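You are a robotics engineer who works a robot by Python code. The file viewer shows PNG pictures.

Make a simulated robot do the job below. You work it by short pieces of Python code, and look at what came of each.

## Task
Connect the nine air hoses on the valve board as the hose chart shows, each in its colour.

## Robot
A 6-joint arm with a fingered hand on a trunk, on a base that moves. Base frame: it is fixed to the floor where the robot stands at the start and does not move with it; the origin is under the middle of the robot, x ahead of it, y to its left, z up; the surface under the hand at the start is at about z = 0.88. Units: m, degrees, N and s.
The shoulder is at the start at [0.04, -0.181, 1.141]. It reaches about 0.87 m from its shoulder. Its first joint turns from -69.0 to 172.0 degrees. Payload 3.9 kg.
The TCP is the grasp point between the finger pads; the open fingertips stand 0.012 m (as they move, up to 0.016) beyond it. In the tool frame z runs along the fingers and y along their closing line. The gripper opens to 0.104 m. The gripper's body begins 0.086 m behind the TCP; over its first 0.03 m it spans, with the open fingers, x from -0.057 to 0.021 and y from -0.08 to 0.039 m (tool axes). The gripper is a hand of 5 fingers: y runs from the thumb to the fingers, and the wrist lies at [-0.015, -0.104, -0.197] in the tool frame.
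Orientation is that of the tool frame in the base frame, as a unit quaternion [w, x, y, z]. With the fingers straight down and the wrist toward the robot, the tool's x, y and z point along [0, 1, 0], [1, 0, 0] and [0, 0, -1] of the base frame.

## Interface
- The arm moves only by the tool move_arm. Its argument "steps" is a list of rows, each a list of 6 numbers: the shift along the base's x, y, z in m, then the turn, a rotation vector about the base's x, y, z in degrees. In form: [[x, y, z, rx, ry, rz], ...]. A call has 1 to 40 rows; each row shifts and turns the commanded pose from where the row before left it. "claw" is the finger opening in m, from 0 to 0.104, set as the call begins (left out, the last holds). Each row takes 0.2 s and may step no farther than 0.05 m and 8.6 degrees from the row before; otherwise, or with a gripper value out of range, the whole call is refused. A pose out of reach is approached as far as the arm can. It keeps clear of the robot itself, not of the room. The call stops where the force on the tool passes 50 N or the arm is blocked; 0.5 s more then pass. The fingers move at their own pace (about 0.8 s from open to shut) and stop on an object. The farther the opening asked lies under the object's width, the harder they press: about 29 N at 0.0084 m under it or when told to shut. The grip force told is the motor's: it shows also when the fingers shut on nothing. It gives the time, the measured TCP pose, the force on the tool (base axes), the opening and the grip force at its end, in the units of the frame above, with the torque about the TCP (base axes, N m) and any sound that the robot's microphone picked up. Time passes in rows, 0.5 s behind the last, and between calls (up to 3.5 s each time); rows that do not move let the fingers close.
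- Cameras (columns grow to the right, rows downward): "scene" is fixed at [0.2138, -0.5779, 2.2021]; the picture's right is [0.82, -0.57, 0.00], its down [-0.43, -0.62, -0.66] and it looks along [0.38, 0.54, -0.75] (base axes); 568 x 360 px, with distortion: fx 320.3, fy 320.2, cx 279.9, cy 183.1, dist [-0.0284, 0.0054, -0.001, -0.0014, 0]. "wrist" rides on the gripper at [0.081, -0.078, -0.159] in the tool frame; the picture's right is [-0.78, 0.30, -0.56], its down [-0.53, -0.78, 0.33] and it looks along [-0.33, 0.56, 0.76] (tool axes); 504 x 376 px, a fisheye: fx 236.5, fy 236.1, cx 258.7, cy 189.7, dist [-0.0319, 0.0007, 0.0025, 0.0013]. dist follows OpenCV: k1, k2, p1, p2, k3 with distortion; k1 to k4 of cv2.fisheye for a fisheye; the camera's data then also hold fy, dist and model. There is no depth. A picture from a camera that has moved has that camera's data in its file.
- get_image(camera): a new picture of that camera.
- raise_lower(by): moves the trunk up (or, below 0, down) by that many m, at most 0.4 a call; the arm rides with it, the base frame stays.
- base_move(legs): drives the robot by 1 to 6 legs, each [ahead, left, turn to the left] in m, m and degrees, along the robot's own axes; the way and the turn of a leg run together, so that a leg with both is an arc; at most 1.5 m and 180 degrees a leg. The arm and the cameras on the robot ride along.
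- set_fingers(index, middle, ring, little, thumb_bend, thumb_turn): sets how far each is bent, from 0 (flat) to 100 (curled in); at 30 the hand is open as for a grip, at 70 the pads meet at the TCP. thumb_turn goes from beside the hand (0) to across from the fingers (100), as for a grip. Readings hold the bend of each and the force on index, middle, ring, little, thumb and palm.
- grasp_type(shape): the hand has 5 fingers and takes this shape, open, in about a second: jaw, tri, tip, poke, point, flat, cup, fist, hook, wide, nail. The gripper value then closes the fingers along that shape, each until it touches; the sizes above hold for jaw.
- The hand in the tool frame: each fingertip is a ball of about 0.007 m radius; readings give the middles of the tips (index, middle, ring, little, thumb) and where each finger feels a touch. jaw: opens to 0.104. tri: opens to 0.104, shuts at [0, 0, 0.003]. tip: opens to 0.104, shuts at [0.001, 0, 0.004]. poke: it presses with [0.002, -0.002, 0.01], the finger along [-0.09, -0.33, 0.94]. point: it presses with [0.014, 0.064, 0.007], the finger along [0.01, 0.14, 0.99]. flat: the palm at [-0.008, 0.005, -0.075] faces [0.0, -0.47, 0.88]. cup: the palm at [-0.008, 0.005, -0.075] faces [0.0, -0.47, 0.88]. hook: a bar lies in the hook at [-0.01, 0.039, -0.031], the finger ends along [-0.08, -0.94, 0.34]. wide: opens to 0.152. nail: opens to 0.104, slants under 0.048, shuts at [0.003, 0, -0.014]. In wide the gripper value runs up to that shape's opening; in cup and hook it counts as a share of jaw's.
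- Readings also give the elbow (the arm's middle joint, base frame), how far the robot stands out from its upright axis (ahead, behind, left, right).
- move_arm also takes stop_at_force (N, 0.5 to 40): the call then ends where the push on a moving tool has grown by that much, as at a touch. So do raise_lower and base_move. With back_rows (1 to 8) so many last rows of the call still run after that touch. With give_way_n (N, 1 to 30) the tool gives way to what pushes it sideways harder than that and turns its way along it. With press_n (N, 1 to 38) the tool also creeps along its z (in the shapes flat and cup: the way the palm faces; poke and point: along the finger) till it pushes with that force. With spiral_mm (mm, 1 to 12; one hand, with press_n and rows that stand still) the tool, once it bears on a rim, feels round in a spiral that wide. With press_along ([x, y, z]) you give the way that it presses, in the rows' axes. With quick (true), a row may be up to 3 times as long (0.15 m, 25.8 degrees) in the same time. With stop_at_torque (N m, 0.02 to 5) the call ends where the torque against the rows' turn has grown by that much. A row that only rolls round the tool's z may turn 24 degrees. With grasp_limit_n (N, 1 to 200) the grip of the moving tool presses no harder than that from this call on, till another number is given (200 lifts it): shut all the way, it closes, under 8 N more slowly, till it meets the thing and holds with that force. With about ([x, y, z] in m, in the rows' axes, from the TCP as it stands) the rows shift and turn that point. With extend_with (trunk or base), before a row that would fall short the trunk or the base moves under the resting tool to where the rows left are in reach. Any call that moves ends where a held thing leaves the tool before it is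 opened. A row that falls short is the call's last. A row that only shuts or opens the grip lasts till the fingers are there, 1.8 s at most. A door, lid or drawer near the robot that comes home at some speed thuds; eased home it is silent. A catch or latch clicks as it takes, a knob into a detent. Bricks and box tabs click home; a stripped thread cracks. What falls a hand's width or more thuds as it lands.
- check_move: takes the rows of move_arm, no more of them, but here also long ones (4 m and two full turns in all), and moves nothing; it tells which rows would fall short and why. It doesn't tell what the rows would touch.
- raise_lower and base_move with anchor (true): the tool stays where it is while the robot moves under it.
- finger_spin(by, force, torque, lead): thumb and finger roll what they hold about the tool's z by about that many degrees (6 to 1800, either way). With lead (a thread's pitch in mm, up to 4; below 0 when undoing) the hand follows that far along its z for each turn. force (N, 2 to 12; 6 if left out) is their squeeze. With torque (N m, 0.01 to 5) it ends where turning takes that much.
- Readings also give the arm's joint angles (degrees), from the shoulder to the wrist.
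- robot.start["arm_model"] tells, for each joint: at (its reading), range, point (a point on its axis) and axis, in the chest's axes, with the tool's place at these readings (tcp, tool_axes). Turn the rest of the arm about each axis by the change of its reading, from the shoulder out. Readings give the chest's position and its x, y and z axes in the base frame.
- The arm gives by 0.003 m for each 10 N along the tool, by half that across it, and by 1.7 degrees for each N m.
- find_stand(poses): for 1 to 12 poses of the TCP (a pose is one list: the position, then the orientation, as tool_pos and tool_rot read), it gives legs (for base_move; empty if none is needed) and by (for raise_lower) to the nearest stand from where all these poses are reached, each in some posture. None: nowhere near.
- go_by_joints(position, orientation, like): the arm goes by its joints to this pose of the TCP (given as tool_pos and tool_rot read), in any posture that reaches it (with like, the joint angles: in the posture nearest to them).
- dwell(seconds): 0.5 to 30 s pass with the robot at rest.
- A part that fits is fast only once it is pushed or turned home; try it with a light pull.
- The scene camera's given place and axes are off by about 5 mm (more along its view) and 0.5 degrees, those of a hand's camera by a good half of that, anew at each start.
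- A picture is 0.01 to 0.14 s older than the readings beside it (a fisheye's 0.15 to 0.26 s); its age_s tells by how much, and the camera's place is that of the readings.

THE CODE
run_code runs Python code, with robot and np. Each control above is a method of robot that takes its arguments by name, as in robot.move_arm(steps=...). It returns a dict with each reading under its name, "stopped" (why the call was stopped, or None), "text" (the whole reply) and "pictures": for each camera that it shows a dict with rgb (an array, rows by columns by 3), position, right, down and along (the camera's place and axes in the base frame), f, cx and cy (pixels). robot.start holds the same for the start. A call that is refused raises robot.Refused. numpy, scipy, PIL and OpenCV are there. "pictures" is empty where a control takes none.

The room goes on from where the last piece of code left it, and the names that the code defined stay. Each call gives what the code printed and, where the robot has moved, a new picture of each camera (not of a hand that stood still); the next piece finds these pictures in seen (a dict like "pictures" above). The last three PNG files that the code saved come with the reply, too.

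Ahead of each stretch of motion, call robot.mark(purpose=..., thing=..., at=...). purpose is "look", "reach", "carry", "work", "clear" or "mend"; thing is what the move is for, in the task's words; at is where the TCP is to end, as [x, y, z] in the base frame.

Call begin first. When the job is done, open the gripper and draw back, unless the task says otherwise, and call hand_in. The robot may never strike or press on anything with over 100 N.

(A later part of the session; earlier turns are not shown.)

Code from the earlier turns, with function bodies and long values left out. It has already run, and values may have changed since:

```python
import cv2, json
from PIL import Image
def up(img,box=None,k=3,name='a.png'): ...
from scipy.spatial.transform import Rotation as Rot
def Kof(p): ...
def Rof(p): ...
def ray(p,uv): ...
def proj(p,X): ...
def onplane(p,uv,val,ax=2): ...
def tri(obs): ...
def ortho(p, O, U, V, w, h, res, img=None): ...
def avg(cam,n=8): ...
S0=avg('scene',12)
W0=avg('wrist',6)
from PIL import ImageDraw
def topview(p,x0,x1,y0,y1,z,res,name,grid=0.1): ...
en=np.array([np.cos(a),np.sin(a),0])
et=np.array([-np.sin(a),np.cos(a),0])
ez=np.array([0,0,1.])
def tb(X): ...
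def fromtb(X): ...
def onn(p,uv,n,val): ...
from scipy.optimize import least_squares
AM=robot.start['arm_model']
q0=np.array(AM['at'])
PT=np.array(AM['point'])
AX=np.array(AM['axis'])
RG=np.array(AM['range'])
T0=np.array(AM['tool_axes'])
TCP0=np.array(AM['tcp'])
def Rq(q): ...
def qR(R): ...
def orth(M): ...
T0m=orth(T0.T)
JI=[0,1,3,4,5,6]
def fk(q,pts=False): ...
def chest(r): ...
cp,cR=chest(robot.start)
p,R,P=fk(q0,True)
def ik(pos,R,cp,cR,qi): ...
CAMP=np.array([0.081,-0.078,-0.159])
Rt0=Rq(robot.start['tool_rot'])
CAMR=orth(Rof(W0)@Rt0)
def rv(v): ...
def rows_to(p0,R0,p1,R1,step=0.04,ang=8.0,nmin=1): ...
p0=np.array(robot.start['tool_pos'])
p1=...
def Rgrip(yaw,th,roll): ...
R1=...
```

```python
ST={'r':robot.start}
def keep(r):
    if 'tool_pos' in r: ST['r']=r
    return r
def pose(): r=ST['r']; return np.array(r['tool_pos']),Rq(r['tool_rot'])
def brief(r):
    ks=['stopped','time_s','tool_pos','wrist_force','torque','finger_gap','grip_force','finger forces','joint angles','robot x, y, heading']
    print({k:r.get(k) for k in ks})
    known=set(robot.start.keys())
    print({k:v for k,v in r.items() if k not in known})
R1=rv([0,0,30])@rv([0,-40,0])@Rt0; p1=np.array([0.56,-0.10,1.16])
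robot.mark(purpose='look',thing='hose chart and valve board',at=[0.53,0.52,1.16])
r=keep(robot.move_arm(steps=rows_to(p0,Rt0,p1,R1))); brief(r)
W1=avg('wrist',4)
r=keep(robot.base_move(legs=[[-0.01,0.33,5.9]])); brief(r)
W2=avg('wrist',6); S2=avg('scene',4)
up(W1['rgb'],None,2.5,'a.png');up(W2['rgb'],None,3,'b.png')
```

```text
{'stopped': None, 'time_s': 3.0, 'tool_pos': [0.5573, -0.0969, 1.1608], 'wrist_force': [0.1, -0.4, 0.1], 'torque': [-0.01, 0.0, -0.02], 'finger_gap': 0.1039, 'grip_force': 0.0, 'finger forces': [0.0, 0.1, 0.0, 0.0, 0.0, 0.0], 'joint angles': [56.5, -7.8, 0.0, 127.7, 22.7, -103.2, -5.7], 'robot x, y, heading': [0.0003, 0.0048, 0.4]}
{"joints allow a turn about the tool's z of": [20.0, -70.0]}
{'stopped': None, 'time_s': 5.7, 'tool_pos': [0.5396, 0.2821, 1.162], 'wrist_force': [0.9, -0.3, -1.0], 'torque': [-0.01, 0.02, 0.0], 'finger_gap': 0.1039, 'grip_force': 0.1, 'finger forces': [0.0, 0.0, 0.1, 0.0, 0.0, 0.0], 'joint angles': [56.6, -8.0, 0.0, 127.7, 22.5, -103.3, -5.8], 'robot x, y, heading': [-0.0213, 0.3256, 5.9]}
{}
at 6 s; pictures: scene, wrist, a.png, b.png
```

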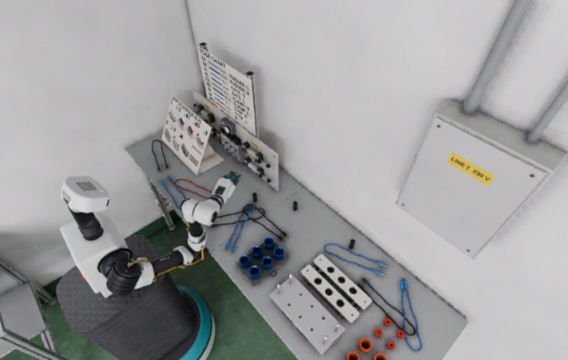

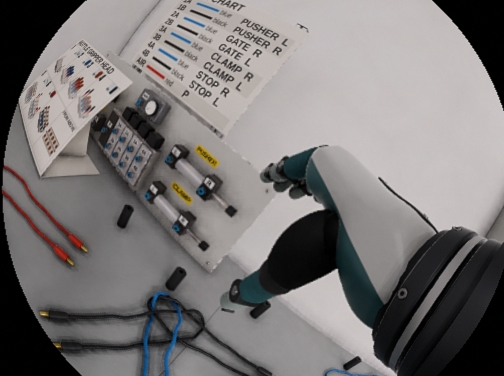

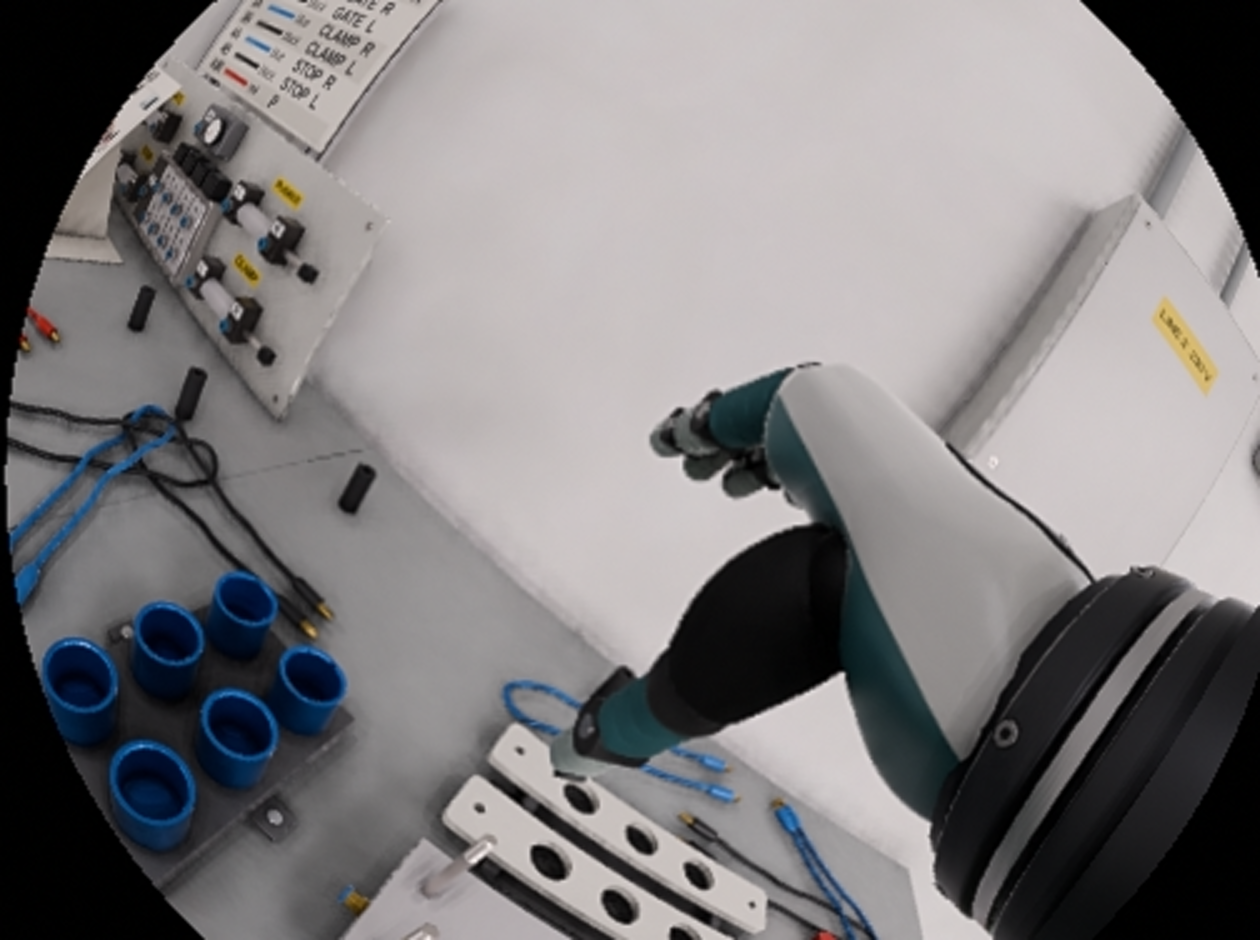

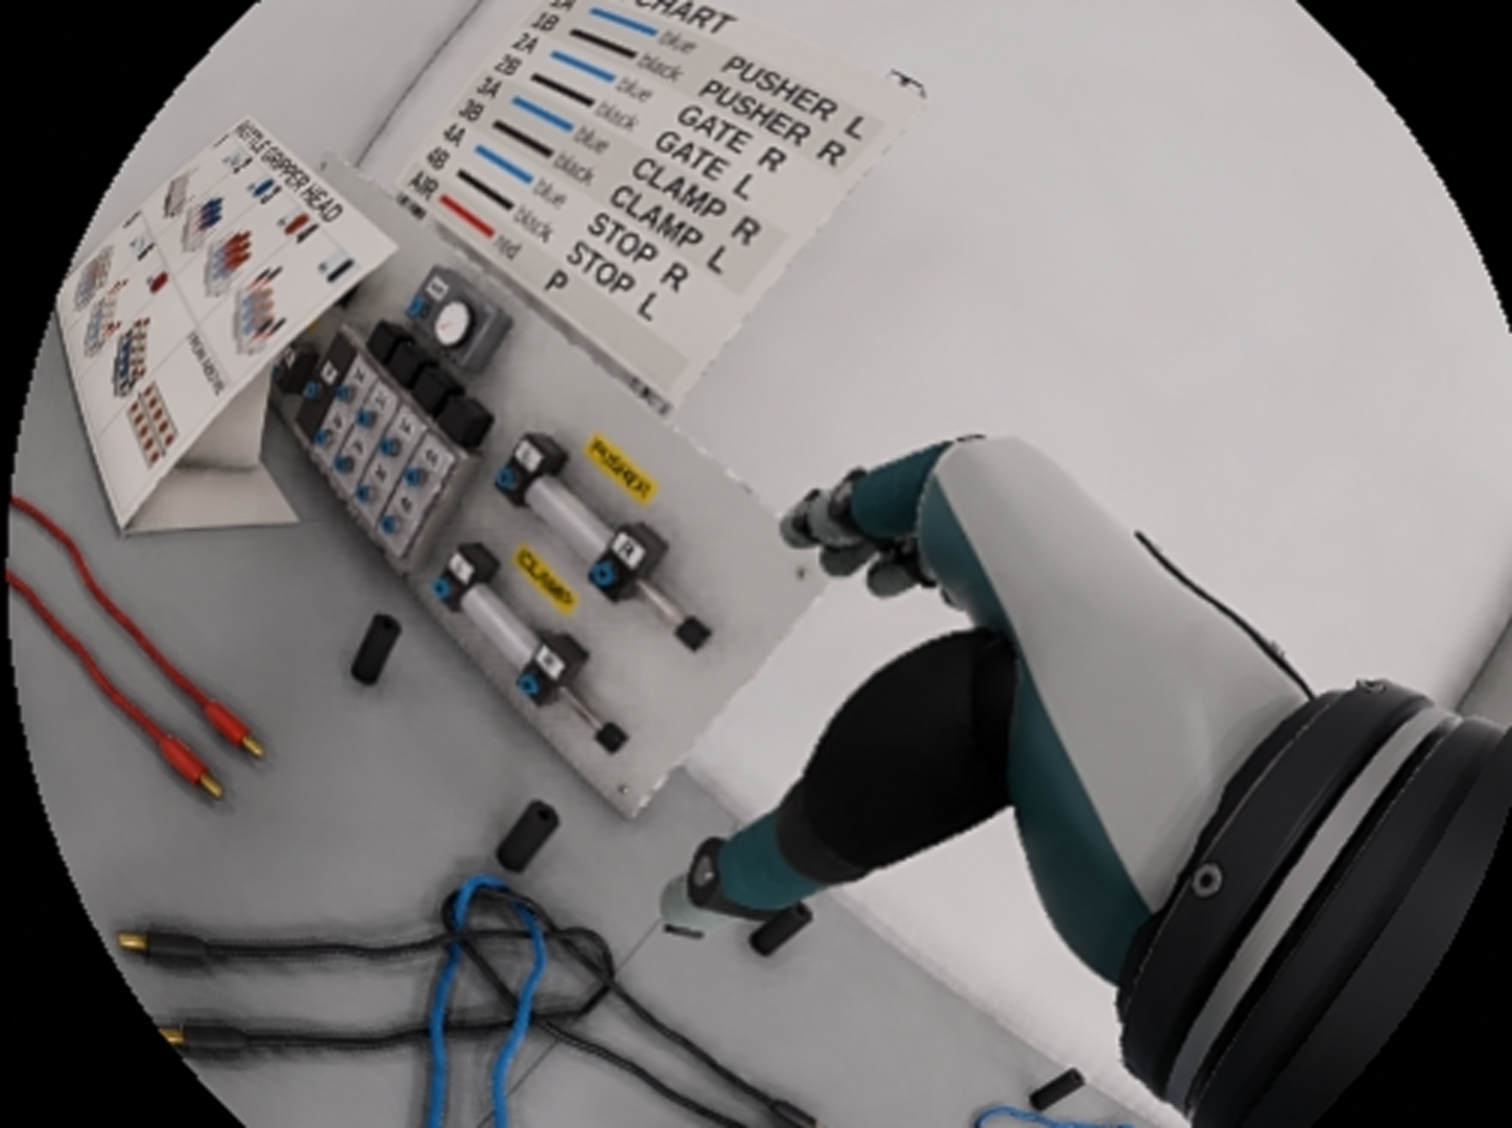

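```python
def px(u,v,k,o=(0,0)): return (o[0]+(u+.5)/k-.5,o[1]+(v+.5)/k-.5)
def vview(p,target,fov,size=900,upv=(0,0,1),h=None):
    a_=np.array(target,float)-p['position'];a_/=np.linalg.norm(a_)
    r_=np.cross(a_,upv);r_/=np.linalg.norm(r_);d_=np.cross(a_,r_)
    h=h or size
    f=size/2/np.tan(np.radians(fov/2))
    q=dict(position=p['position'],right=r_,down=d_,along=a_,f=f,fy=f,cx=size/2,cy=h/2,dist=np.zeros(5),model='radial')
    us,vs=np.meshgrid(np.arange(size),np.arange(h))
    D=((us-size/2)/f)[...,None]*r_+((vs-h/2)/f)[...,None]*d_+a_
    uv=proj(p,p['position']+D.reshape(-1,3)).reshape(h,size,2).astype(np.float32)
    q['rgb']=cv2.remap(p['rgb'],uv[...,0],uv[...,1],cv2.INTER_CUBIC)
    return q
pts={'board br':[(W1,px(281,420,2.5)),(W2,px(637,815,3)),(S0,px(1027,1290,8,(150,30)))],
'screw br':[(W1,px(276,398,2.5)),(W2,px(623,790,3))],
'screw tr':[(W1,px(369,227,2.5)),(W2,px(801,572,3)),(S0,px(993,1008,8,(150,30)))],
'push R':[(W1,px(264,243,2.5)),(W2,px(602,575,3))],
'push L':[(W1,px(229,204,2.5)),(W2,px(506,479,3))],
'clamp R':[(W1,px(226,326,2.5)),(W2,px(529,686,3))],
'clamp L':[(W1,px(193,282,2.5)),(W2,px(442,589,3))],
'card top r':[(W1,px(182,85,2.5)),(W2,px(399,247,3)),(S0,px(490,778,8,(150,30)))],
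'card foot br':[(W1,px(122,262,2.5)),(W2,px(298,521,3)),(S0,px(592,1040,8,(150,30)))],
'card fr':[(W2,px(123,533,3)),(S0,px(373,1168,8,(150,30)))],
'card tl':[(W2,px(246,117,3)),(S0,px(183,518,8,(150,30)))],
'board tl':[(W2,px(322,152,3)),(S0,px(338,465,8,(150,30)))],
'gauge':[(W1,px(213,131,2.5)),(W2,px(452,324,3)),(S0,px(615,798,8,(150,30)))],
'sp1 top':[(W1,px(148,289,2.5)),(W2,px(389,620,3))],
'sp2 top':[(W1,px(197,372,2.5)),(W2,px(545,809,3))],
'red tip':[(W1,px(57,339,2.5)),(W2,px(261,752,3))]}
for k,o in pts.items():
    X,e=tri(o); print(k,tb(X).round(3),e)
V=vview(W2,fromtb([0.8,0.6,1.0]),60,1400,h=900); Image.fromarray(V['rgb']).save('a.png')
V=vview(W1,fromtb([0.8,0.7,1.0]),35,1100,h=900); Image.fromarray(V['rgb']).save('b.png')
```

```text
board br [0.868 0.252 0.882] [array([2.95, 1.47]), array([-0.83,  1.5 ]), array([-1.76, -0.97])]
screw br [0.849 0.272 0.907] [array([ 0.32, -0.45]), array([-0.38,  0.54])]
screw tr [0.863 0.276 1.128] [array([2.33, 1.4 ]), array([-0.25,  1.76]), array([-1.87, -0.87])]
push R [0.808 0.373 1.05 ] [array([ 0.01, -0.15]), array([-0.01,  0.18])]
push L [0.806 0.479 1.051] [array([-0.25,  0.08]), array([ 0.34, -0.14])]
clamp R [0.81  0.371 0.941] [array([ 0.09, -0.23]), array([-0.1 ,  0.28])]
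clamp L [0.81 0.48 0.94] [array([-0.02, -0.15]), array([0.04, 0.17])]
card top r [0.739 0.64  1.144] [array([1.9 , 1.18]), array([1.27, 0.8 ]), array([-2.47,  0.16])]
card foot br [0.778 0.637 0.883] [array([1.78, 0.85]), array([0.79, 0.63]), array([-1.99,  0.03])]
card fr [0.597 0.637 0.876] [array([1.8 , 1.51]), array([-1.1 , -0.17])]
card tl [0.74  1.052 1.137] [array([2.52, 1.46]), array([-2.12,  0.27])]
board tl [0.865 1.044 1.134] [array([2.15, 1.77]), array([-2.1 , -0.08])]
gauge [0.814 0.613 1.105] [array([1.74, 1.03]), array([0.97, 1.27]), array([-2.32, -0.19])]
sp1 top [0.731 0.459 0.937] [array([ 0.84, -0.82]), array([-1.14,  1.12])]
sp2 top [0.725 0.286 0.936] [array([ 1.1 , -1.06]), array([-1.4 ,  1.43])]
red tip [0.602 0.416 0.893] [array([ 0.93, -0.64]), array([-1.27,  0.99])]
at 6 s; pictures: a.png, b.png
```

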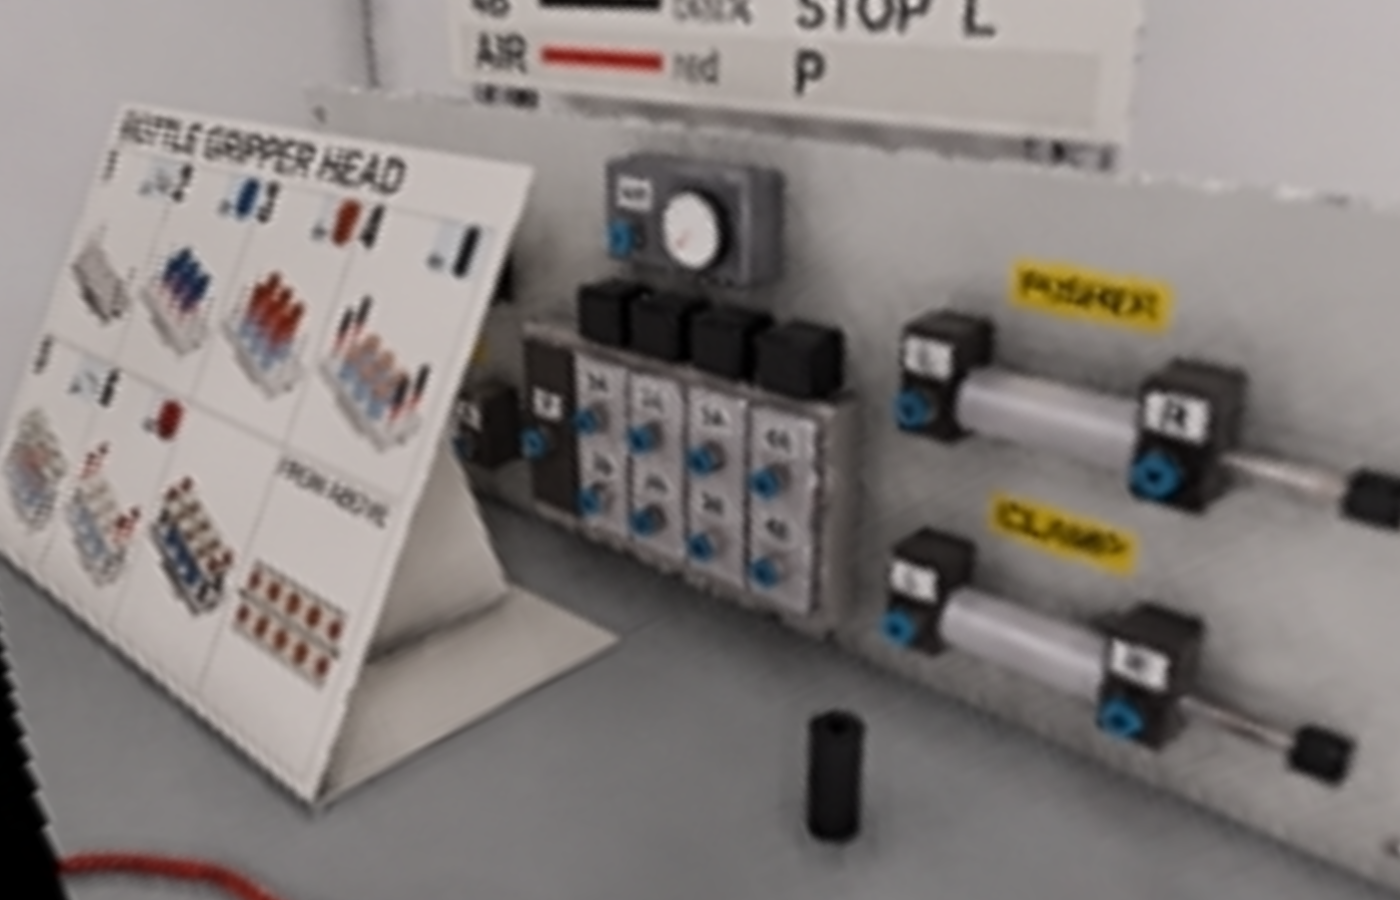

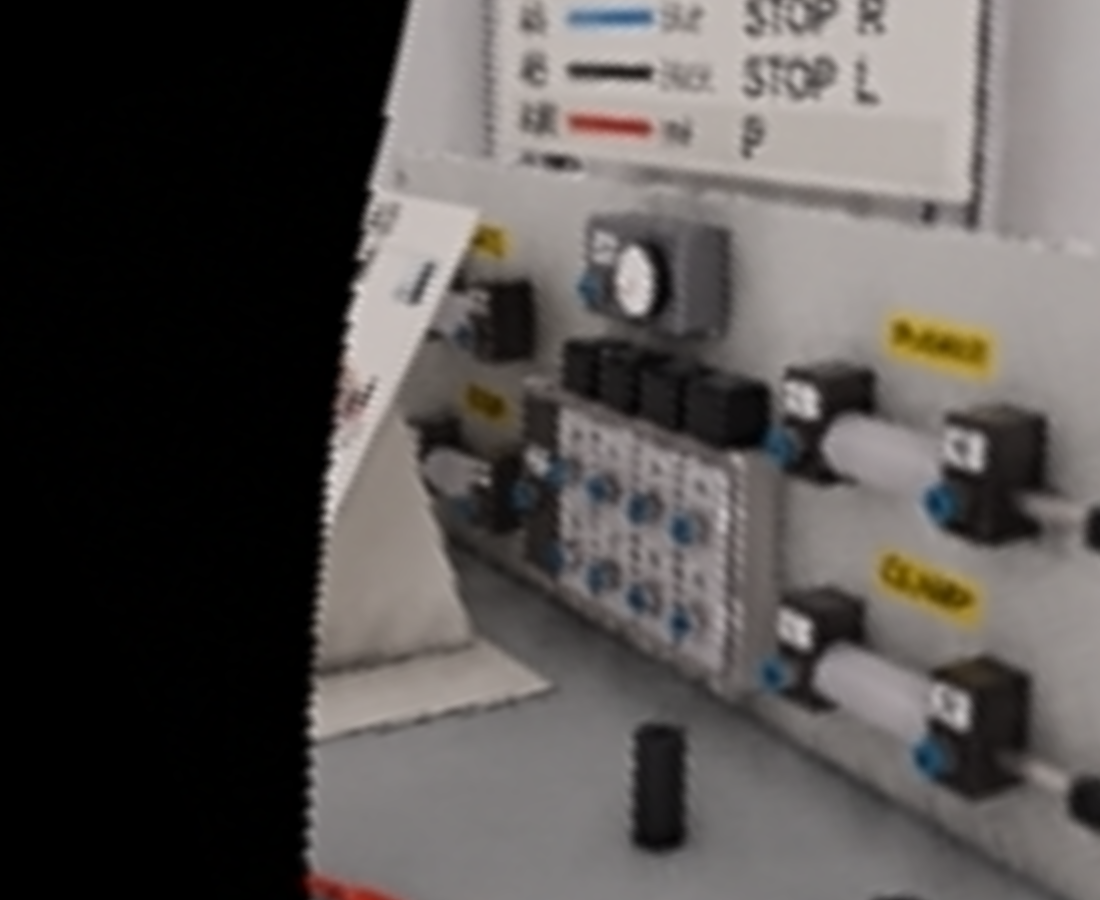

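```python
def tbview(p,n0,n1,t0,t1,z,res,name,grid=0.05,ret=False):
    im=ortho(p,fromtb([n1,t1,z]),-et,-en,t1-t0,n1-n0,res)
    I=Image.fromarray(im);d=ImageDraw.Draw(I)
    for y in np.arange(np.ceil(t0/grid)*grid,t1,grid):
        u=(t1-y)/res; d.text((u+2,2),'%.2f'%y,fill=(255,255,0))
        for x in np.arange(np.ceil(n0/grid)*grid,n1,grid):
            v=(n1-x)/res; d.line([(u-3,v),(u+3,v)],fill=(255,255,0)); d.line([(u,v-3),(u,v+3)],fill=(255,255,0))
    for x in np.arange(np.ceil(n0/grid)*grid,n1,grid):
        v=(n1-x)/res; d.text((2,v),'%.2f'%x,fill=(255,255,0))
    if name: I.save(name)
    if ret: return I
tbview(W2,0.40,0.85,0.0,0.7,0.885,0.0005,'a.png')
tbview(S0,0.35,1.02,-0.82,1.16,0.883,0.00125,'b.png',grid=0.1)
def frontview(p,n,t0,t1,z0,z1,res,name,grid=0.05,ret=False):
    im=ortho(p,fromtb([n,t1,z1]),-et,-ez,t1-t0,z1-z0,res)
    I=Image.fromarray(im);d=ImageDraw.Draw(I)
    for y in np.arange(np.ceil(t0/grid)*grid,t1,grid):
        u=(t1-y)/res; d.text((u+2,2),'%.2f'%y,fill=(255,255,0))
        for x in np.arange(np.ceil(z0/grid)*grid,z1,grid):
            v=(z1-x)/res; d.line([(u-3,v),(u+3,v)],fill=(255,255,0)); d.line([(u,v-3),(u,v+3)],fill=(255,255,0))
    for x in np.arange(np.ceil(z0/grid)*grid,z1,grid):
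        v=(z1-x)/res; d.text((2,v),'%.2f'%x,fill=(255,255,0))
    if name: I.save(name)
    if ret: return I
A=frontview(W2,0.808,0.3,1.0,0.88,1.16,0.0005,None,ret=True);B=frontview(W1,0.808,0.3,1.0,0.88,1.16,0.0005,None,ret=True)
Image.fromarray(np.vstack([np.array(A),np.array(B)])).save('c.png')
```

```text
at 6 s; pictures: a.png, b.png, c.png
```

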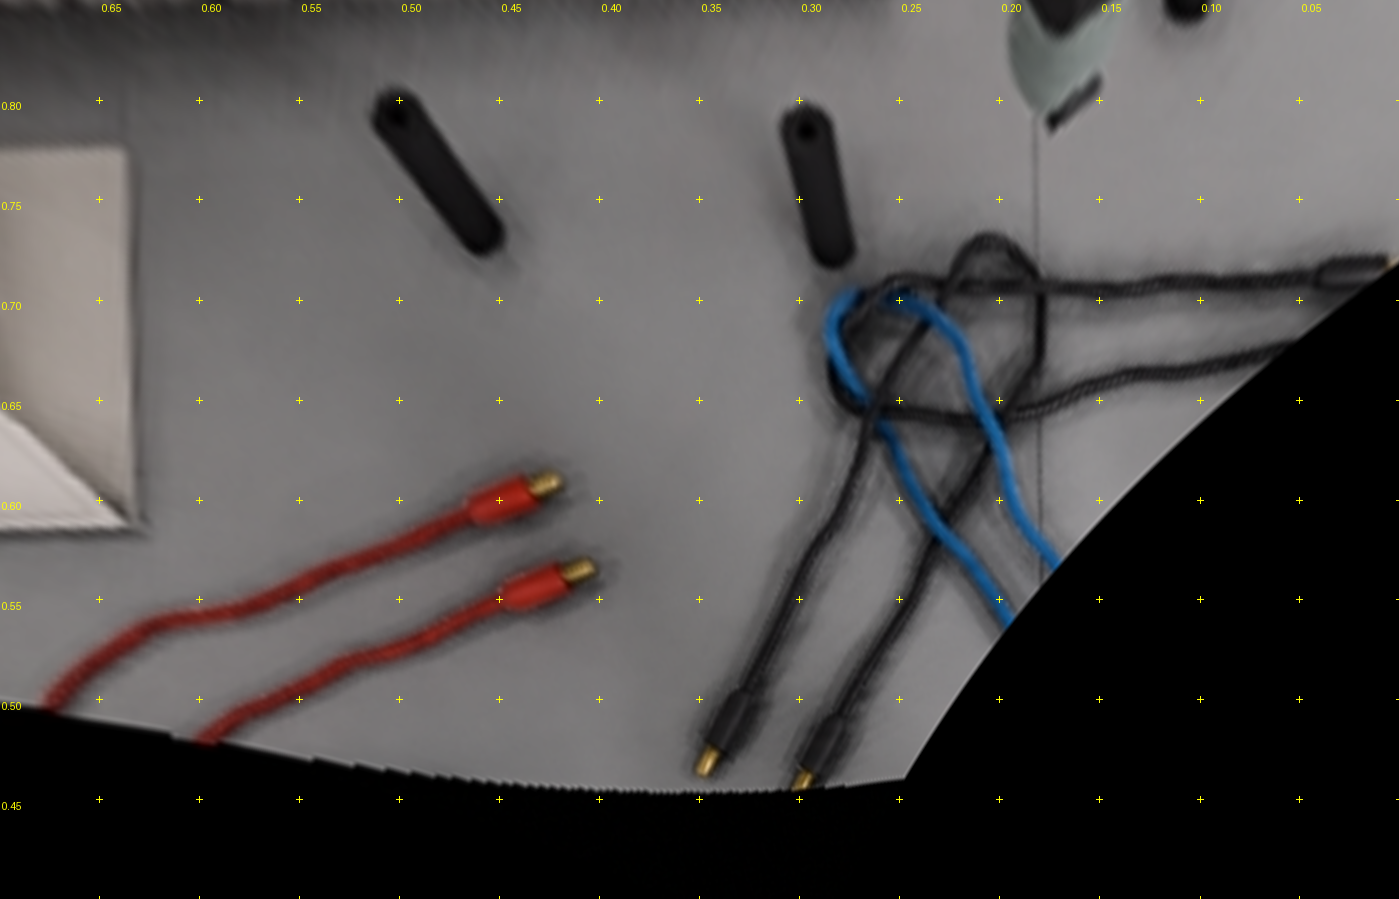

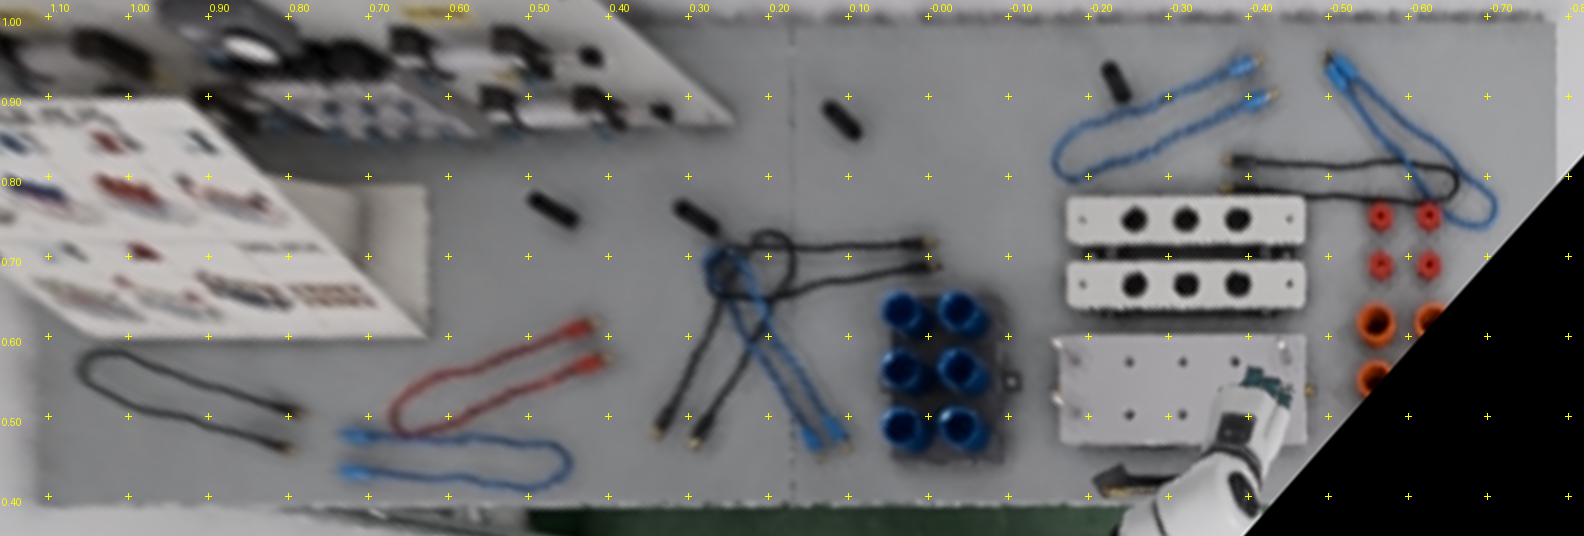

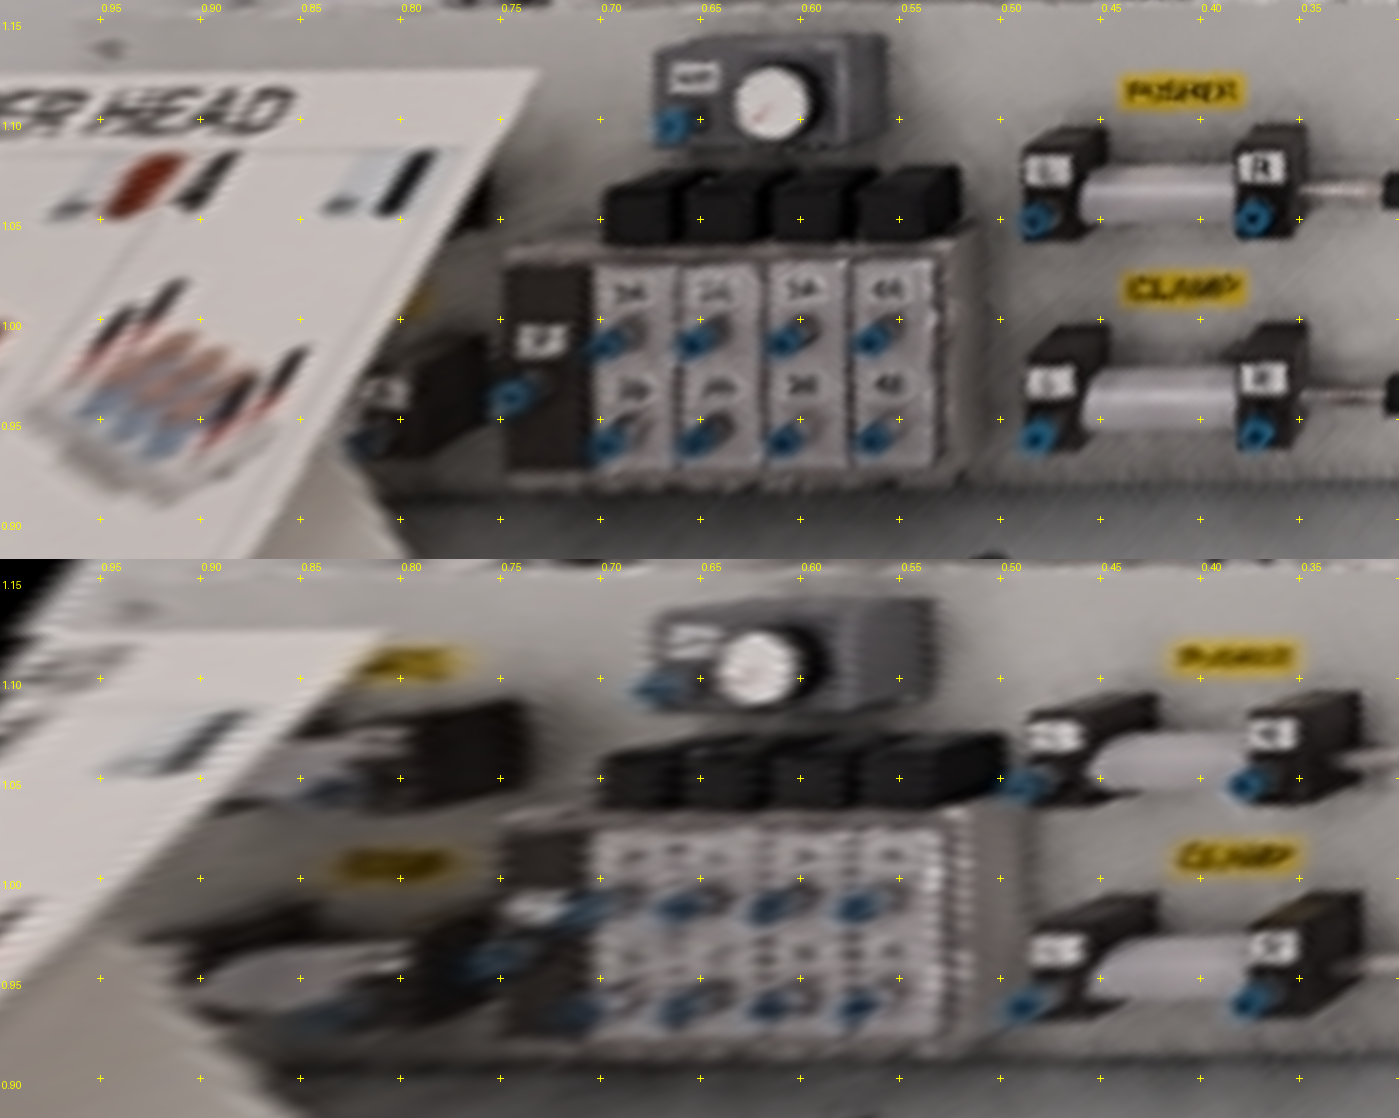

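```python
robot.mark(purpose='reach',thing='loose spacer in front of the valve board',at=[0.676,0.536,0.915])
r=keep(robot.grasp_type(shape='tip')); print(r['text'])
W3=avg('wrist',4); S3=avg('scene',6)
up(W3['rgb'],(200,110,504,376),4.5,'a.png'); up(S3['rgb'],(170,150,270,270),9,'b.png')
```

```text
time_s: 6.5
tool_pos: [0.5412, 0.2802, 1.1607]
tool_rot: [0.155, 0.428, 0.837, 0.303]
wrist_force: [-0.5, -1.4, 0.7]
torque: [0.01, -0.01, 0.01]
finger_gap: 0.0979
grip_force: 0.2
shape: tip
bend: [31.0, 92.0, 94.0, 92.0, 33.0, 97.0]
finger forces: [0.0, 0.1, 0.1, 0.0, 0.0, 0.0]
fingertips: [[0.0005, 0.0586, 0.0024], [-0.0082, -0.0039, -0.0449], [-0.0247, -0.0071, -0.0529], [-0.0366, -0.0088, -0.0557], [-0.0007, -0.0593, 0.002]]
joint angles: [56.5, -7.9, 0.0, 127.7, 22.6, -103.3, -5.8]
elbow: [0.2991, 0.2188, 0.9524]
trunk travel left (down, up): [-0.25, 0.207]
robot x, y, heading: [-0.0213, 0.3255, 5.9]
stands out: [0.608, 0.284, 0.284, 0.284]
chest position: [-0.0219, 0.3225, 1.1445]
chest axes: [[0.9885, 0.0984, -0.1152], [-0.0988, 0.9951, 0.0017], [0.1148, 0.0097, 0.9933]]
at 11 s; pictures: scene, wrist, a.png, b.png
```

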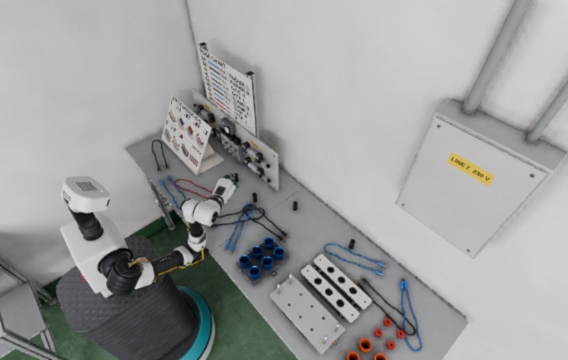

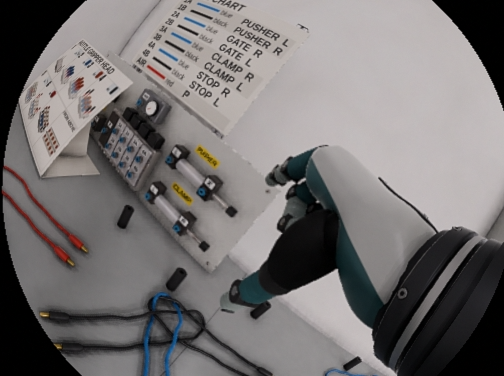

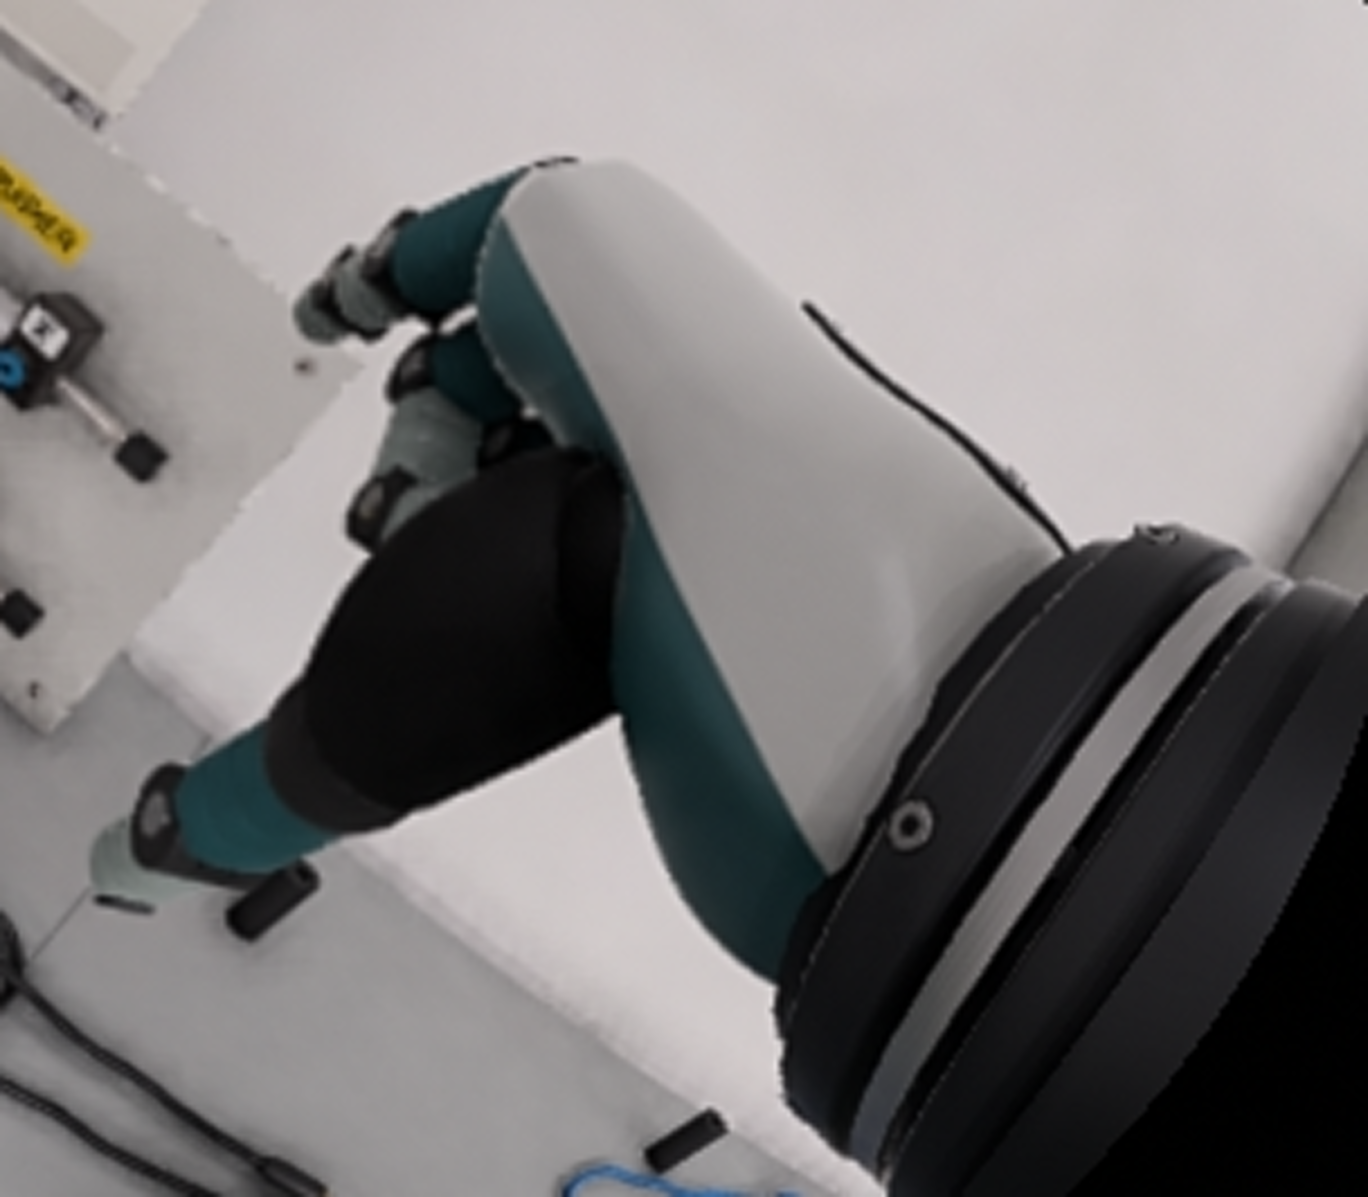

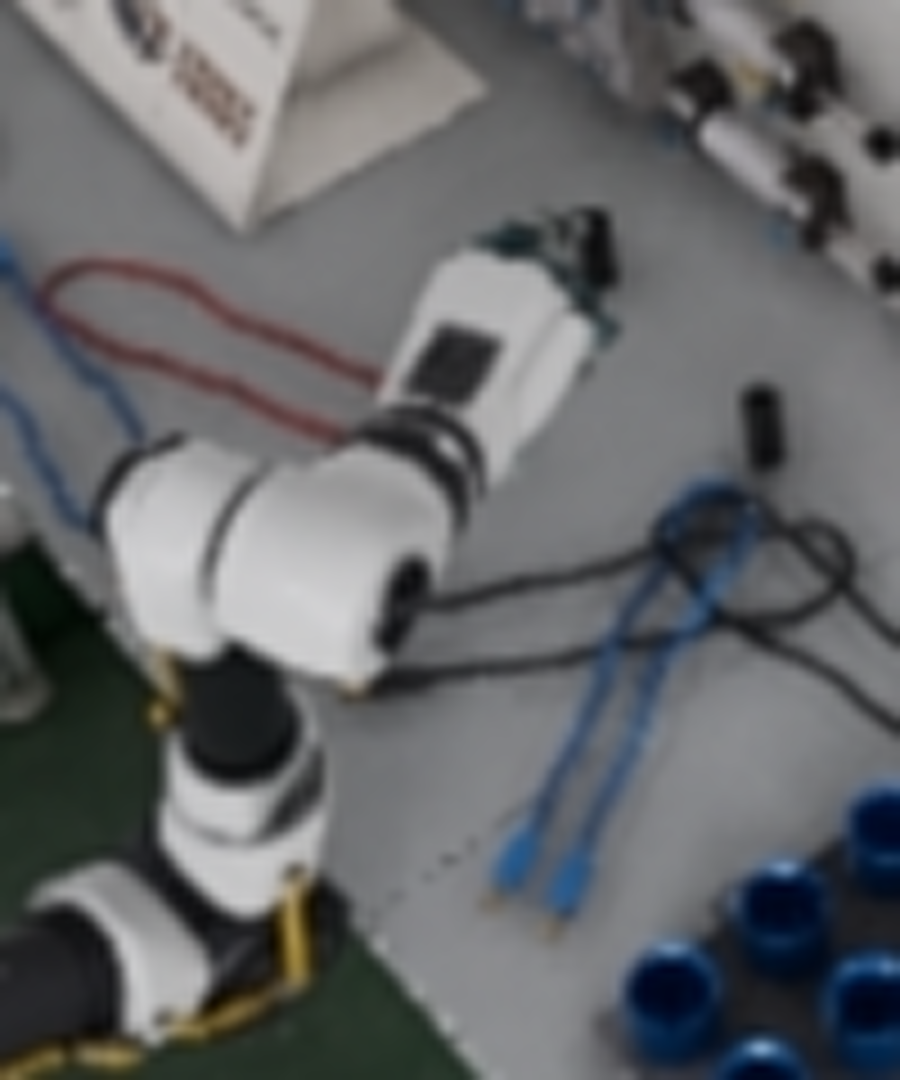

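```python
RTB=np.array([en,et,ez]).T   # tb -> base
# fast FK / analytic-free IK with Jacobian
AXn=[AX[i]/max(np.linalg.norm(AX[i]),1e-9) for i in range(7)]
def rod(a,t):
    x,y,z=a;c=np.cos(t);s=np.sin(t);C=1-c
    return np.array([[c+x*x*C,x*y*C-z*s,x*z*C+y*s],[y*x*C+z*s,c+y*y*C,y*z*C-x*s],[z*x*C-y*s,z*y*C+x*s,c+z*z*C]])
def fkj(q):
    R=np.eye(3);t=np.zeros(3);P=[];A=[]
    for i in JI:
        P.append(R@PT[i]+t);A.append(R@AXn[i])
        Ri=rod(AXn[i],np.radians(q[i]-q0[i])); t=R@(PT[i]-Ri@PT[i])+t; R=R@Ri
    return R@TCP0+t,R@T0m,np.array(P),np.array(A)
def logR(R):
    w=np.array([R[2,1]-R[1,2],R[0,2]-R[2,0],R[1,0]-R[0,1]])/2;s=np.linalg.norm(w);c=(np.trace(R)-1)/2
    if s<1e-6: return w if c>0 else Rot.from_matrix(R).as_rotvec()
    return w/s*np.arctan2(s,c)
def ikf(pos,R,ch,qi,it=30):
    cp,cR=ch; pl=cR.T@(np.array(pos)-cp);Rl=cR.T@R;q=np.array(qi,float).copy()
    for k in range(it):
        p,Rr,P,A=fkj(q); e=np.r_[pl-p,0.25*logR(Rl@Rr.T)]
        if np.linalg.norm(e)<1e-4: break
        J=np.vstack([np.cross(A,p-P).T,0.25*A.T])
        dq=np.degrees(J.T@np.linalg.solve(J@J.T+1e-4*np.eye(6),e)); m=np.abs(dq).max()
        if m>25: dq*=25/m
        q[JI]+=dq; q[3]=max(q[3],1)
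    return q,np.linalg.norm(e)
def margin(q): return float(np.minimum(q[JI]-RG[JI,0],RG[JI,1]-q[JI]).min())
def mkchest(n,t,hd,dz=0.0,tilt=6.6):
    R=rv([0,0,hd])@rv([0,tilt,0]); return np.array([n,t,1.1445+dz]),R     # in tb
def RB(yaw,th,roll=0):
    t=np.radians(th)   # plug axis = -cos x + sin z
    R=np.array([[-np.cos(t),0,-np.sin(t)],[0,1,0],[np.sin(t),0,-np.cos(t)]]).T
    return rv([0,0,yaw])@rv([roll,0,0])@R
RA=Rgrip
def handsph(g=0.018):
    h=g/2
    return np.array([[0.0005,h+0.007,0.003,0.007],[0.002,h+0.013,-0.017,0.009],[0.005,max(0.036,h+0.015),-0.04,0.01],[0.008,0.027,-0.08,0.014],
     [0,-h-0.007,0.002,0.008],[0,-h-0.016,-0.025,0.011],[0,min(-0.04,-h-0.01),-0.06,0.016],[0,-0.04,-0.09,0.022],
     [-0.011,0.03,-0.033,0.01],[-0.028,0.028,-0.038,0.01],[-0.045,0.022,-0.048,0.01],[-0.009,0.005,-0.028,0.009],[-0.026,0.003,-0.035,0.009],[-0.04,0,-0.04,0.009],
     [-0.042,0.018,-0.088,0.016],[-0.017,0.02,-0.085,0.02],[-0.035,-0.02,-0.105,0.023],[0,-0.02,-0.105,0.023],[-0.015,-0.06,-0.14,0.04],[-0.015,-0.104,-0.197,0.052],[0.081,-0.078,-0.159,0.025]])
def armsph(q,ch):
    cp,cR=ch;p,R,P,A=fkj(q);P=P@cR.T+cp;A=A@cR.T
    sh,el,wr=P[1],P[2],P[4]
    S=[np.r_[sh+(el-sh)*k,0.055] for k in(0.4,0.7,1.0)]+[np.r_[el+(wr-el)*k,0.048] for k in(0.25,0.5,0.75)]
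    S+=[np.r_[wr+A[4]*0.04,0.045],np.r_[wr-A[4]*0.04,0.045]]
    return np.array(S)
ZT=0.877
PORT={'1A':(0.811,0.693,0.988),'2A':(0.811,0.649,0.988),'3A':(0.811,0.605,0.988),'4A':(0.811,0.561,0.988),
'1B':(0.811,0.693,0.938),'2B':(0.811,0.649,0.938),'3B':(0.811,0.605,0.938),'4B':(0.811,0.561,0.938),'P':(0.811,0.742,0.961),'AIR':(0.807,0.664,1.096),
'PUSHER L':(0.807,0.48,1.05),'PUSHER R':(0.807,0.372,1.05),'CLAMP L':(0.807,0.48,0.94),'CLAMP R':(0.807,0.372,0.94),
'GATE R':(0.807,0.818,1.05),'GATE L':(0.807,0.926,1.05),'STOP R':(0.807,0.818,0.94),'STOP L':(0.807,0.926,0.94)}
def box(lo,hi,R=None,o=None):
    lo=np.array(lo,float);hi=np.array(hi,float);R=np.eye(3) if R is None else R;o=np.zeros(3) if o is None else np.array(o,float)
    return (o+R@((lo+hi)/2),(hi-lo)/2,R)
def cardboxes(n,t,yaw):  # n,t: middle of the front foot edge
    R=rv([0,0,yaw]);o=[n,t,ZT]
    return {'cardface':box([0,-0.21,0],[0.004,0.21,0.3],R@rv([0,28,0]),o),'cardfoot':box([0,-0.21,0],[0.182,0.21,0.004],R,o),'cardrib':box([0.05,-0.16,0],[0.15,0.16,0.1],R,o)}
OBS={'table':box([0.393,-0.79,ZT-0.04],[1.0,1.13,ZT]),'board':box([0.858,0.248,ZT],[0.89,1.05,1.15]),'chart':box([0.865,0.41,1.15],[0.92,0.88,1.5]),
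'valves':box([0.822,0.53,0.92],[0.86,0.755,1.07]),'reg':box([0.812,0.58,1.08],[0.86,0.68,1.135]),
'cylR':box([0.82,0.30,0.928],[0.86,0.495,1.085]),'cylL':box([0.82,0.80,0.928],[0.86,1.0,1.085]),
'wallB':box([1.0,-2,0],[1.2,2,3]),'wallL':box([-2,1.135,0],[2,1.3,3]),'cups':box([0.45,-0.10,ZT],[0.66,0.06,0.94]),'plate':box([0.46,-0.48,ZT],[0.61,-0.16,0.975]),'bars':box([0.63,-0.475,ZT],[0.78,-0.17,0.915]),
'orange':box([0.46,-0.67,ZT],[0.65,-0.52,0.93]),'knobs':box([0.67,-0.65,ZT],[0.77,-0.545,0.90])}
OBS.update(cardboxes(0.597,0.845,0))
def clear(S,obs=None,skip=()):
    best=(9,None,None)
    for k,(c,h,R) in (obs or OBS).items():
        if k in skip: continue
        d=np.abs((S[:,:3]-c)@R)-h; dd=np.linalg.norm(np.maximum(d,0),axis=1)+np.minimum(d.max(1),0)-S[:,3]
        i=dd.argmin()
        if dd[i]<best[0]: best=(round(float(dd[i]),3),k,int(i))
    return best
def hs(p,R,g=0.018):
    H=handsph(g); return np.c_[np.array(p)+H[:,:3]@R.T,H[:,3]]
SEEDS=[q0,np.array([55,20,0,80,0,-60,0.]),np.array([55,20,0,80,90,-60,-90.]),np.array([55,20,0,80,-90,-60,90.]),np.array([55,20,0,80,0,60,0.]),np.array([55,20,0,80,90,60,-90.]),np.array([55,20,0,80,-90,60,90.])]
def wrapq(q):
    q=q.copy()
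    for i in (4,5,6): q[i]=(q[i]+180)%360-180
    return q
def iks(p,R,ch):
    q,e=ikf(p,R,ch,SEEDS[1],50)
    if e>1e-3: q,e=ikf(p,R,ch,SEEDS[2],50)
    if e>1e-3: return []
    q=wrapq(q);q2=q.copy();q2[4]+=180;q2[5]*=-1;q2[6]+=180
    return [q,wrapq(q2)]
for dz in (0,0.15):
  ch=mkchest(0.1,0.7,0,dz)
  for k in ('CLAMP R','4B','STOP L','AIR'):
    p=np.array(PORT[k])-[0.018,0,0]
    for th,roll in ((40,0),(40,-30),(40,30)):
        R=RB(0,th,roll); Q=iks(p,R,ch)
        Q=[q for q in Q if q[5]<0]
        print(dz,k,th,roll,[(q[JI].round(0).astype(int).tolist(),round(margin(q)),clear(armsph(q,ch),skip=('cardface','cardrib'))) for q in Q],clear(hs(p,R),skip=('cardface','cardrib')))
```

```text
0 CLAMP R 40 0 [([61, 26, 67, 62, -91, -101], 24, (0.061, 'table', 2))] (0.017, 'cylR', 13)
0 CLAMP R 40 -30 [([60, 13, 75, 25, -98, -111], 17, (0.043, 'table', 2))] (0.017, 'cylR', 13)
0 CLAMP R 40 30 [([65, 32, 46, 92, -86, -106], 29, (0.068, 'table', 6))] (0.017, 'cylR', 13)
0 4B 40 0 [([55, 2, 83, 40, -91, -89], 24, (0.015, 'table', 2))] (0.015, 'valves', 13)
0 4B 40 -30 [([59, -12, 76, 2, -97, -105], 11, (0.037, 'table', 2))] (0.015, 'valves', 13)
0 4B 40 30 [([50, 14, 79, 75, -74, -84], 37, (-0.001, 'table', 2))] (0.015, 'valves', 13)
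0 STOP L 40 0 [([69, -37, 44, 2, -61, -78], -14, (0.08, 'cylL', 6))] (0.017, 'cylL', 13)
0 STOP L 40 -30 [] (0.017, 'cylL', 13)
0 STOP L 40 30 [([55, -32, 62, 31, -55, -84], -9, (0.049, 'table', 2))] (0.017, 'cylL', 13)
0 AIR 40 0 [([73, -12, 79, 27, -101, -78], 11, (0.11, 'table', 2))] (0.014, 'reg', 4)
0 AIR 40 -30 [([80, -23, 64, -5, -105, -95], 0, (0.134, 'chart', 6))] (0.014, 'reg', 4)
0 AIR 40 30 [([63, -1, 88, 56, -83, -65], 22, (0.052, 'table', 2))] (0.012, 'reg', 13)
0.15 CLAMP R 40 0 [([54, 23, 52, 62, -78, -118], 37, (0.107, 'cylR', 7))] (0.017, 'cylR', 13)
0.15 CLAMP R 40 -30 [([49, 12, 66, 25, -79, -117], 35, (0.106, 'cylR', 6))] (0.017, 'cylR', 13)
0.15 CLAMP R 40 30 [] (0.017, 'cylR', 13)
0.15 4B 40 0 [([46, 2, 72, 41, -75, -102], 25, (0.089, 'cylR', 6))] (0.015, 'valves', 13)
0.15 4B 40 -30 [([48, -11, 68, 2, -77, -108], 12, (0.095, 'reg', 7))] (0.015, 'valves', 13)
0.15 4B 40 30 [([47, 12, 58, 82, -68, -109], 35, (0.065, 'table', 6))] (0.015, 'valves', 13)
0.15 STOP L 40 0 [] (0.017, 'cylL', 13)
0.15 STOP L 40 -30 [] (0.017, 'cylL', 13)
0.15 STOP L 40 30 [([57, -25, 35, 55, -39, -111], -2, (0.063, 'cardfoot', 6))] (0.017, 'cylL', 13)
0.15 AIR 40 0 [([56, -12, 82, 25, -90, -87], 11, (0.124, 'reg', 6))] (0.014, 'reg', 4)
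0.15 AIR 40 -30 [([61, -24, 70, -10, -92, -100], -1, (0.137, 'chart', 6))] (0.014, 'reg', 4)
0.15 AIR 40 30 [([49, 0, 85, 59, -74, -80], 23, (0.099, 'cylR', 6))] (0.012, 'reg', 13)
at 11 s; pictures: none, as the robot has not moved
```

```python
def evalpose(p,R,ch,obs=None,skip=(),neg=True):
    Q=[q for q in iks(p,R,ch) if (q[5]<0 or not neg)]
    if not Q: return None
    q=max(Q,key=margin); return q,margin(q),q[3],clear(armsph(q,ch),obs,skip)
res=[]
for t in (0.6,0.68,0.76):
  for hd in (0,15,30,45):
    for dz in (0.08,0.15):
        ch=mkchest(0.10,t,hd,dz); row=[]
        for k in ('CLAMP R','PUSHER R','CLAMP L','4B','P','AIR','STOP R','STOP L','GATE L'):
            p=np.array(PORT[k])-[0.018,0,0]; b=-99
            for roll in (0,25):
                e=evalpose(p,RB(0,42,roll),ch,skip=('cardface','cardrib','cardfoot'))
                if e: b=max(b,min(e[1],e[2]-20,e[3][0]*1000))
            row.append(int(b))
        print(t,hd,dz,row)
```

```text
0.6 0 0.08 [41, 36, 32, 21, -1, 5, -7, -99, -15]
0.6 0 0.15 [36, 39, 32, 22, 1, 6, -3, -99, -99]
0.6 15 0.08 [57, 55, 52, 29, 14, 26, 6, -2, -4]
0.6 15 0.15 [51, 57, 53, 41, 16, 26, 8, 0, -3]
0.6 30 0.08 [-28, -99, 36, 40, 25, 31, 15, 11, 10]
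0.6 30 0.15 [48, -99, 42, 49, 35, 34, 24, 13, 11]
0.6 45 0.08 [-99, -99, -99, -99, 35, 24, 19, 23, 30]
0.6 45 0.15 [-99, -99, -99, -99, 42, 25, 44, 29, 30]
0.68 0 0.08 [32, 32, 42, 32, 7, 17, 0, -9, -12]
0.68 0 0.15 [38, 34, 38, 31, 9, 17, 2, -5, -10]
0.68 15 0.08 [48, 48, 58, 53, 23, 41, 15, 3, 1]
0.68 15 0.15 [51, 48, 53, 53, 26, 41, 16, 5, 2]
0.68 30 0.08 [-31, -99, -6, 37, 23, 30, 24, 20, 19]
0.68 30 0.15 [-6, -99, 47, 43, 46, 32, 35, 20, 19]
0.68 45 0.08 [-99, -99, -99, -99, 38, -99, 36, 25, 34]
0.68 45 0.15 [-7, -99, -99, -99, 40, -99, 44, 39, 42]
0.76 0 0.08 [28, 22, 36, 42, 18, 29, 8, -3, -6]
0.76 0 0.15 [7, 28, 39, 36, 19, 29, 10, 0, -4]
0.76 15 0.08 [42, 34, 50, 58, 28, 42, 19, 11, 10]
0.76 15 0.15 [36, 40, 51, 52, 39, 44, 27, 13, 11]
0.76 30 0.08 [-31, -99, -27, -4, 38, 30, 18, 21, 32]
0.76 30 0.15 [0, 7, -4, 48, 45, 31, 48, 31, 31]
0.76 45 0.08 [-15, -99, -99, -99, -99, -99, 38, 26, 30]
0.76 45 0.15 [-99, -13, 6, -99, -99, -99, 41, 45, 37]
at 11 s; pictures: none, as the robot has not moved
```

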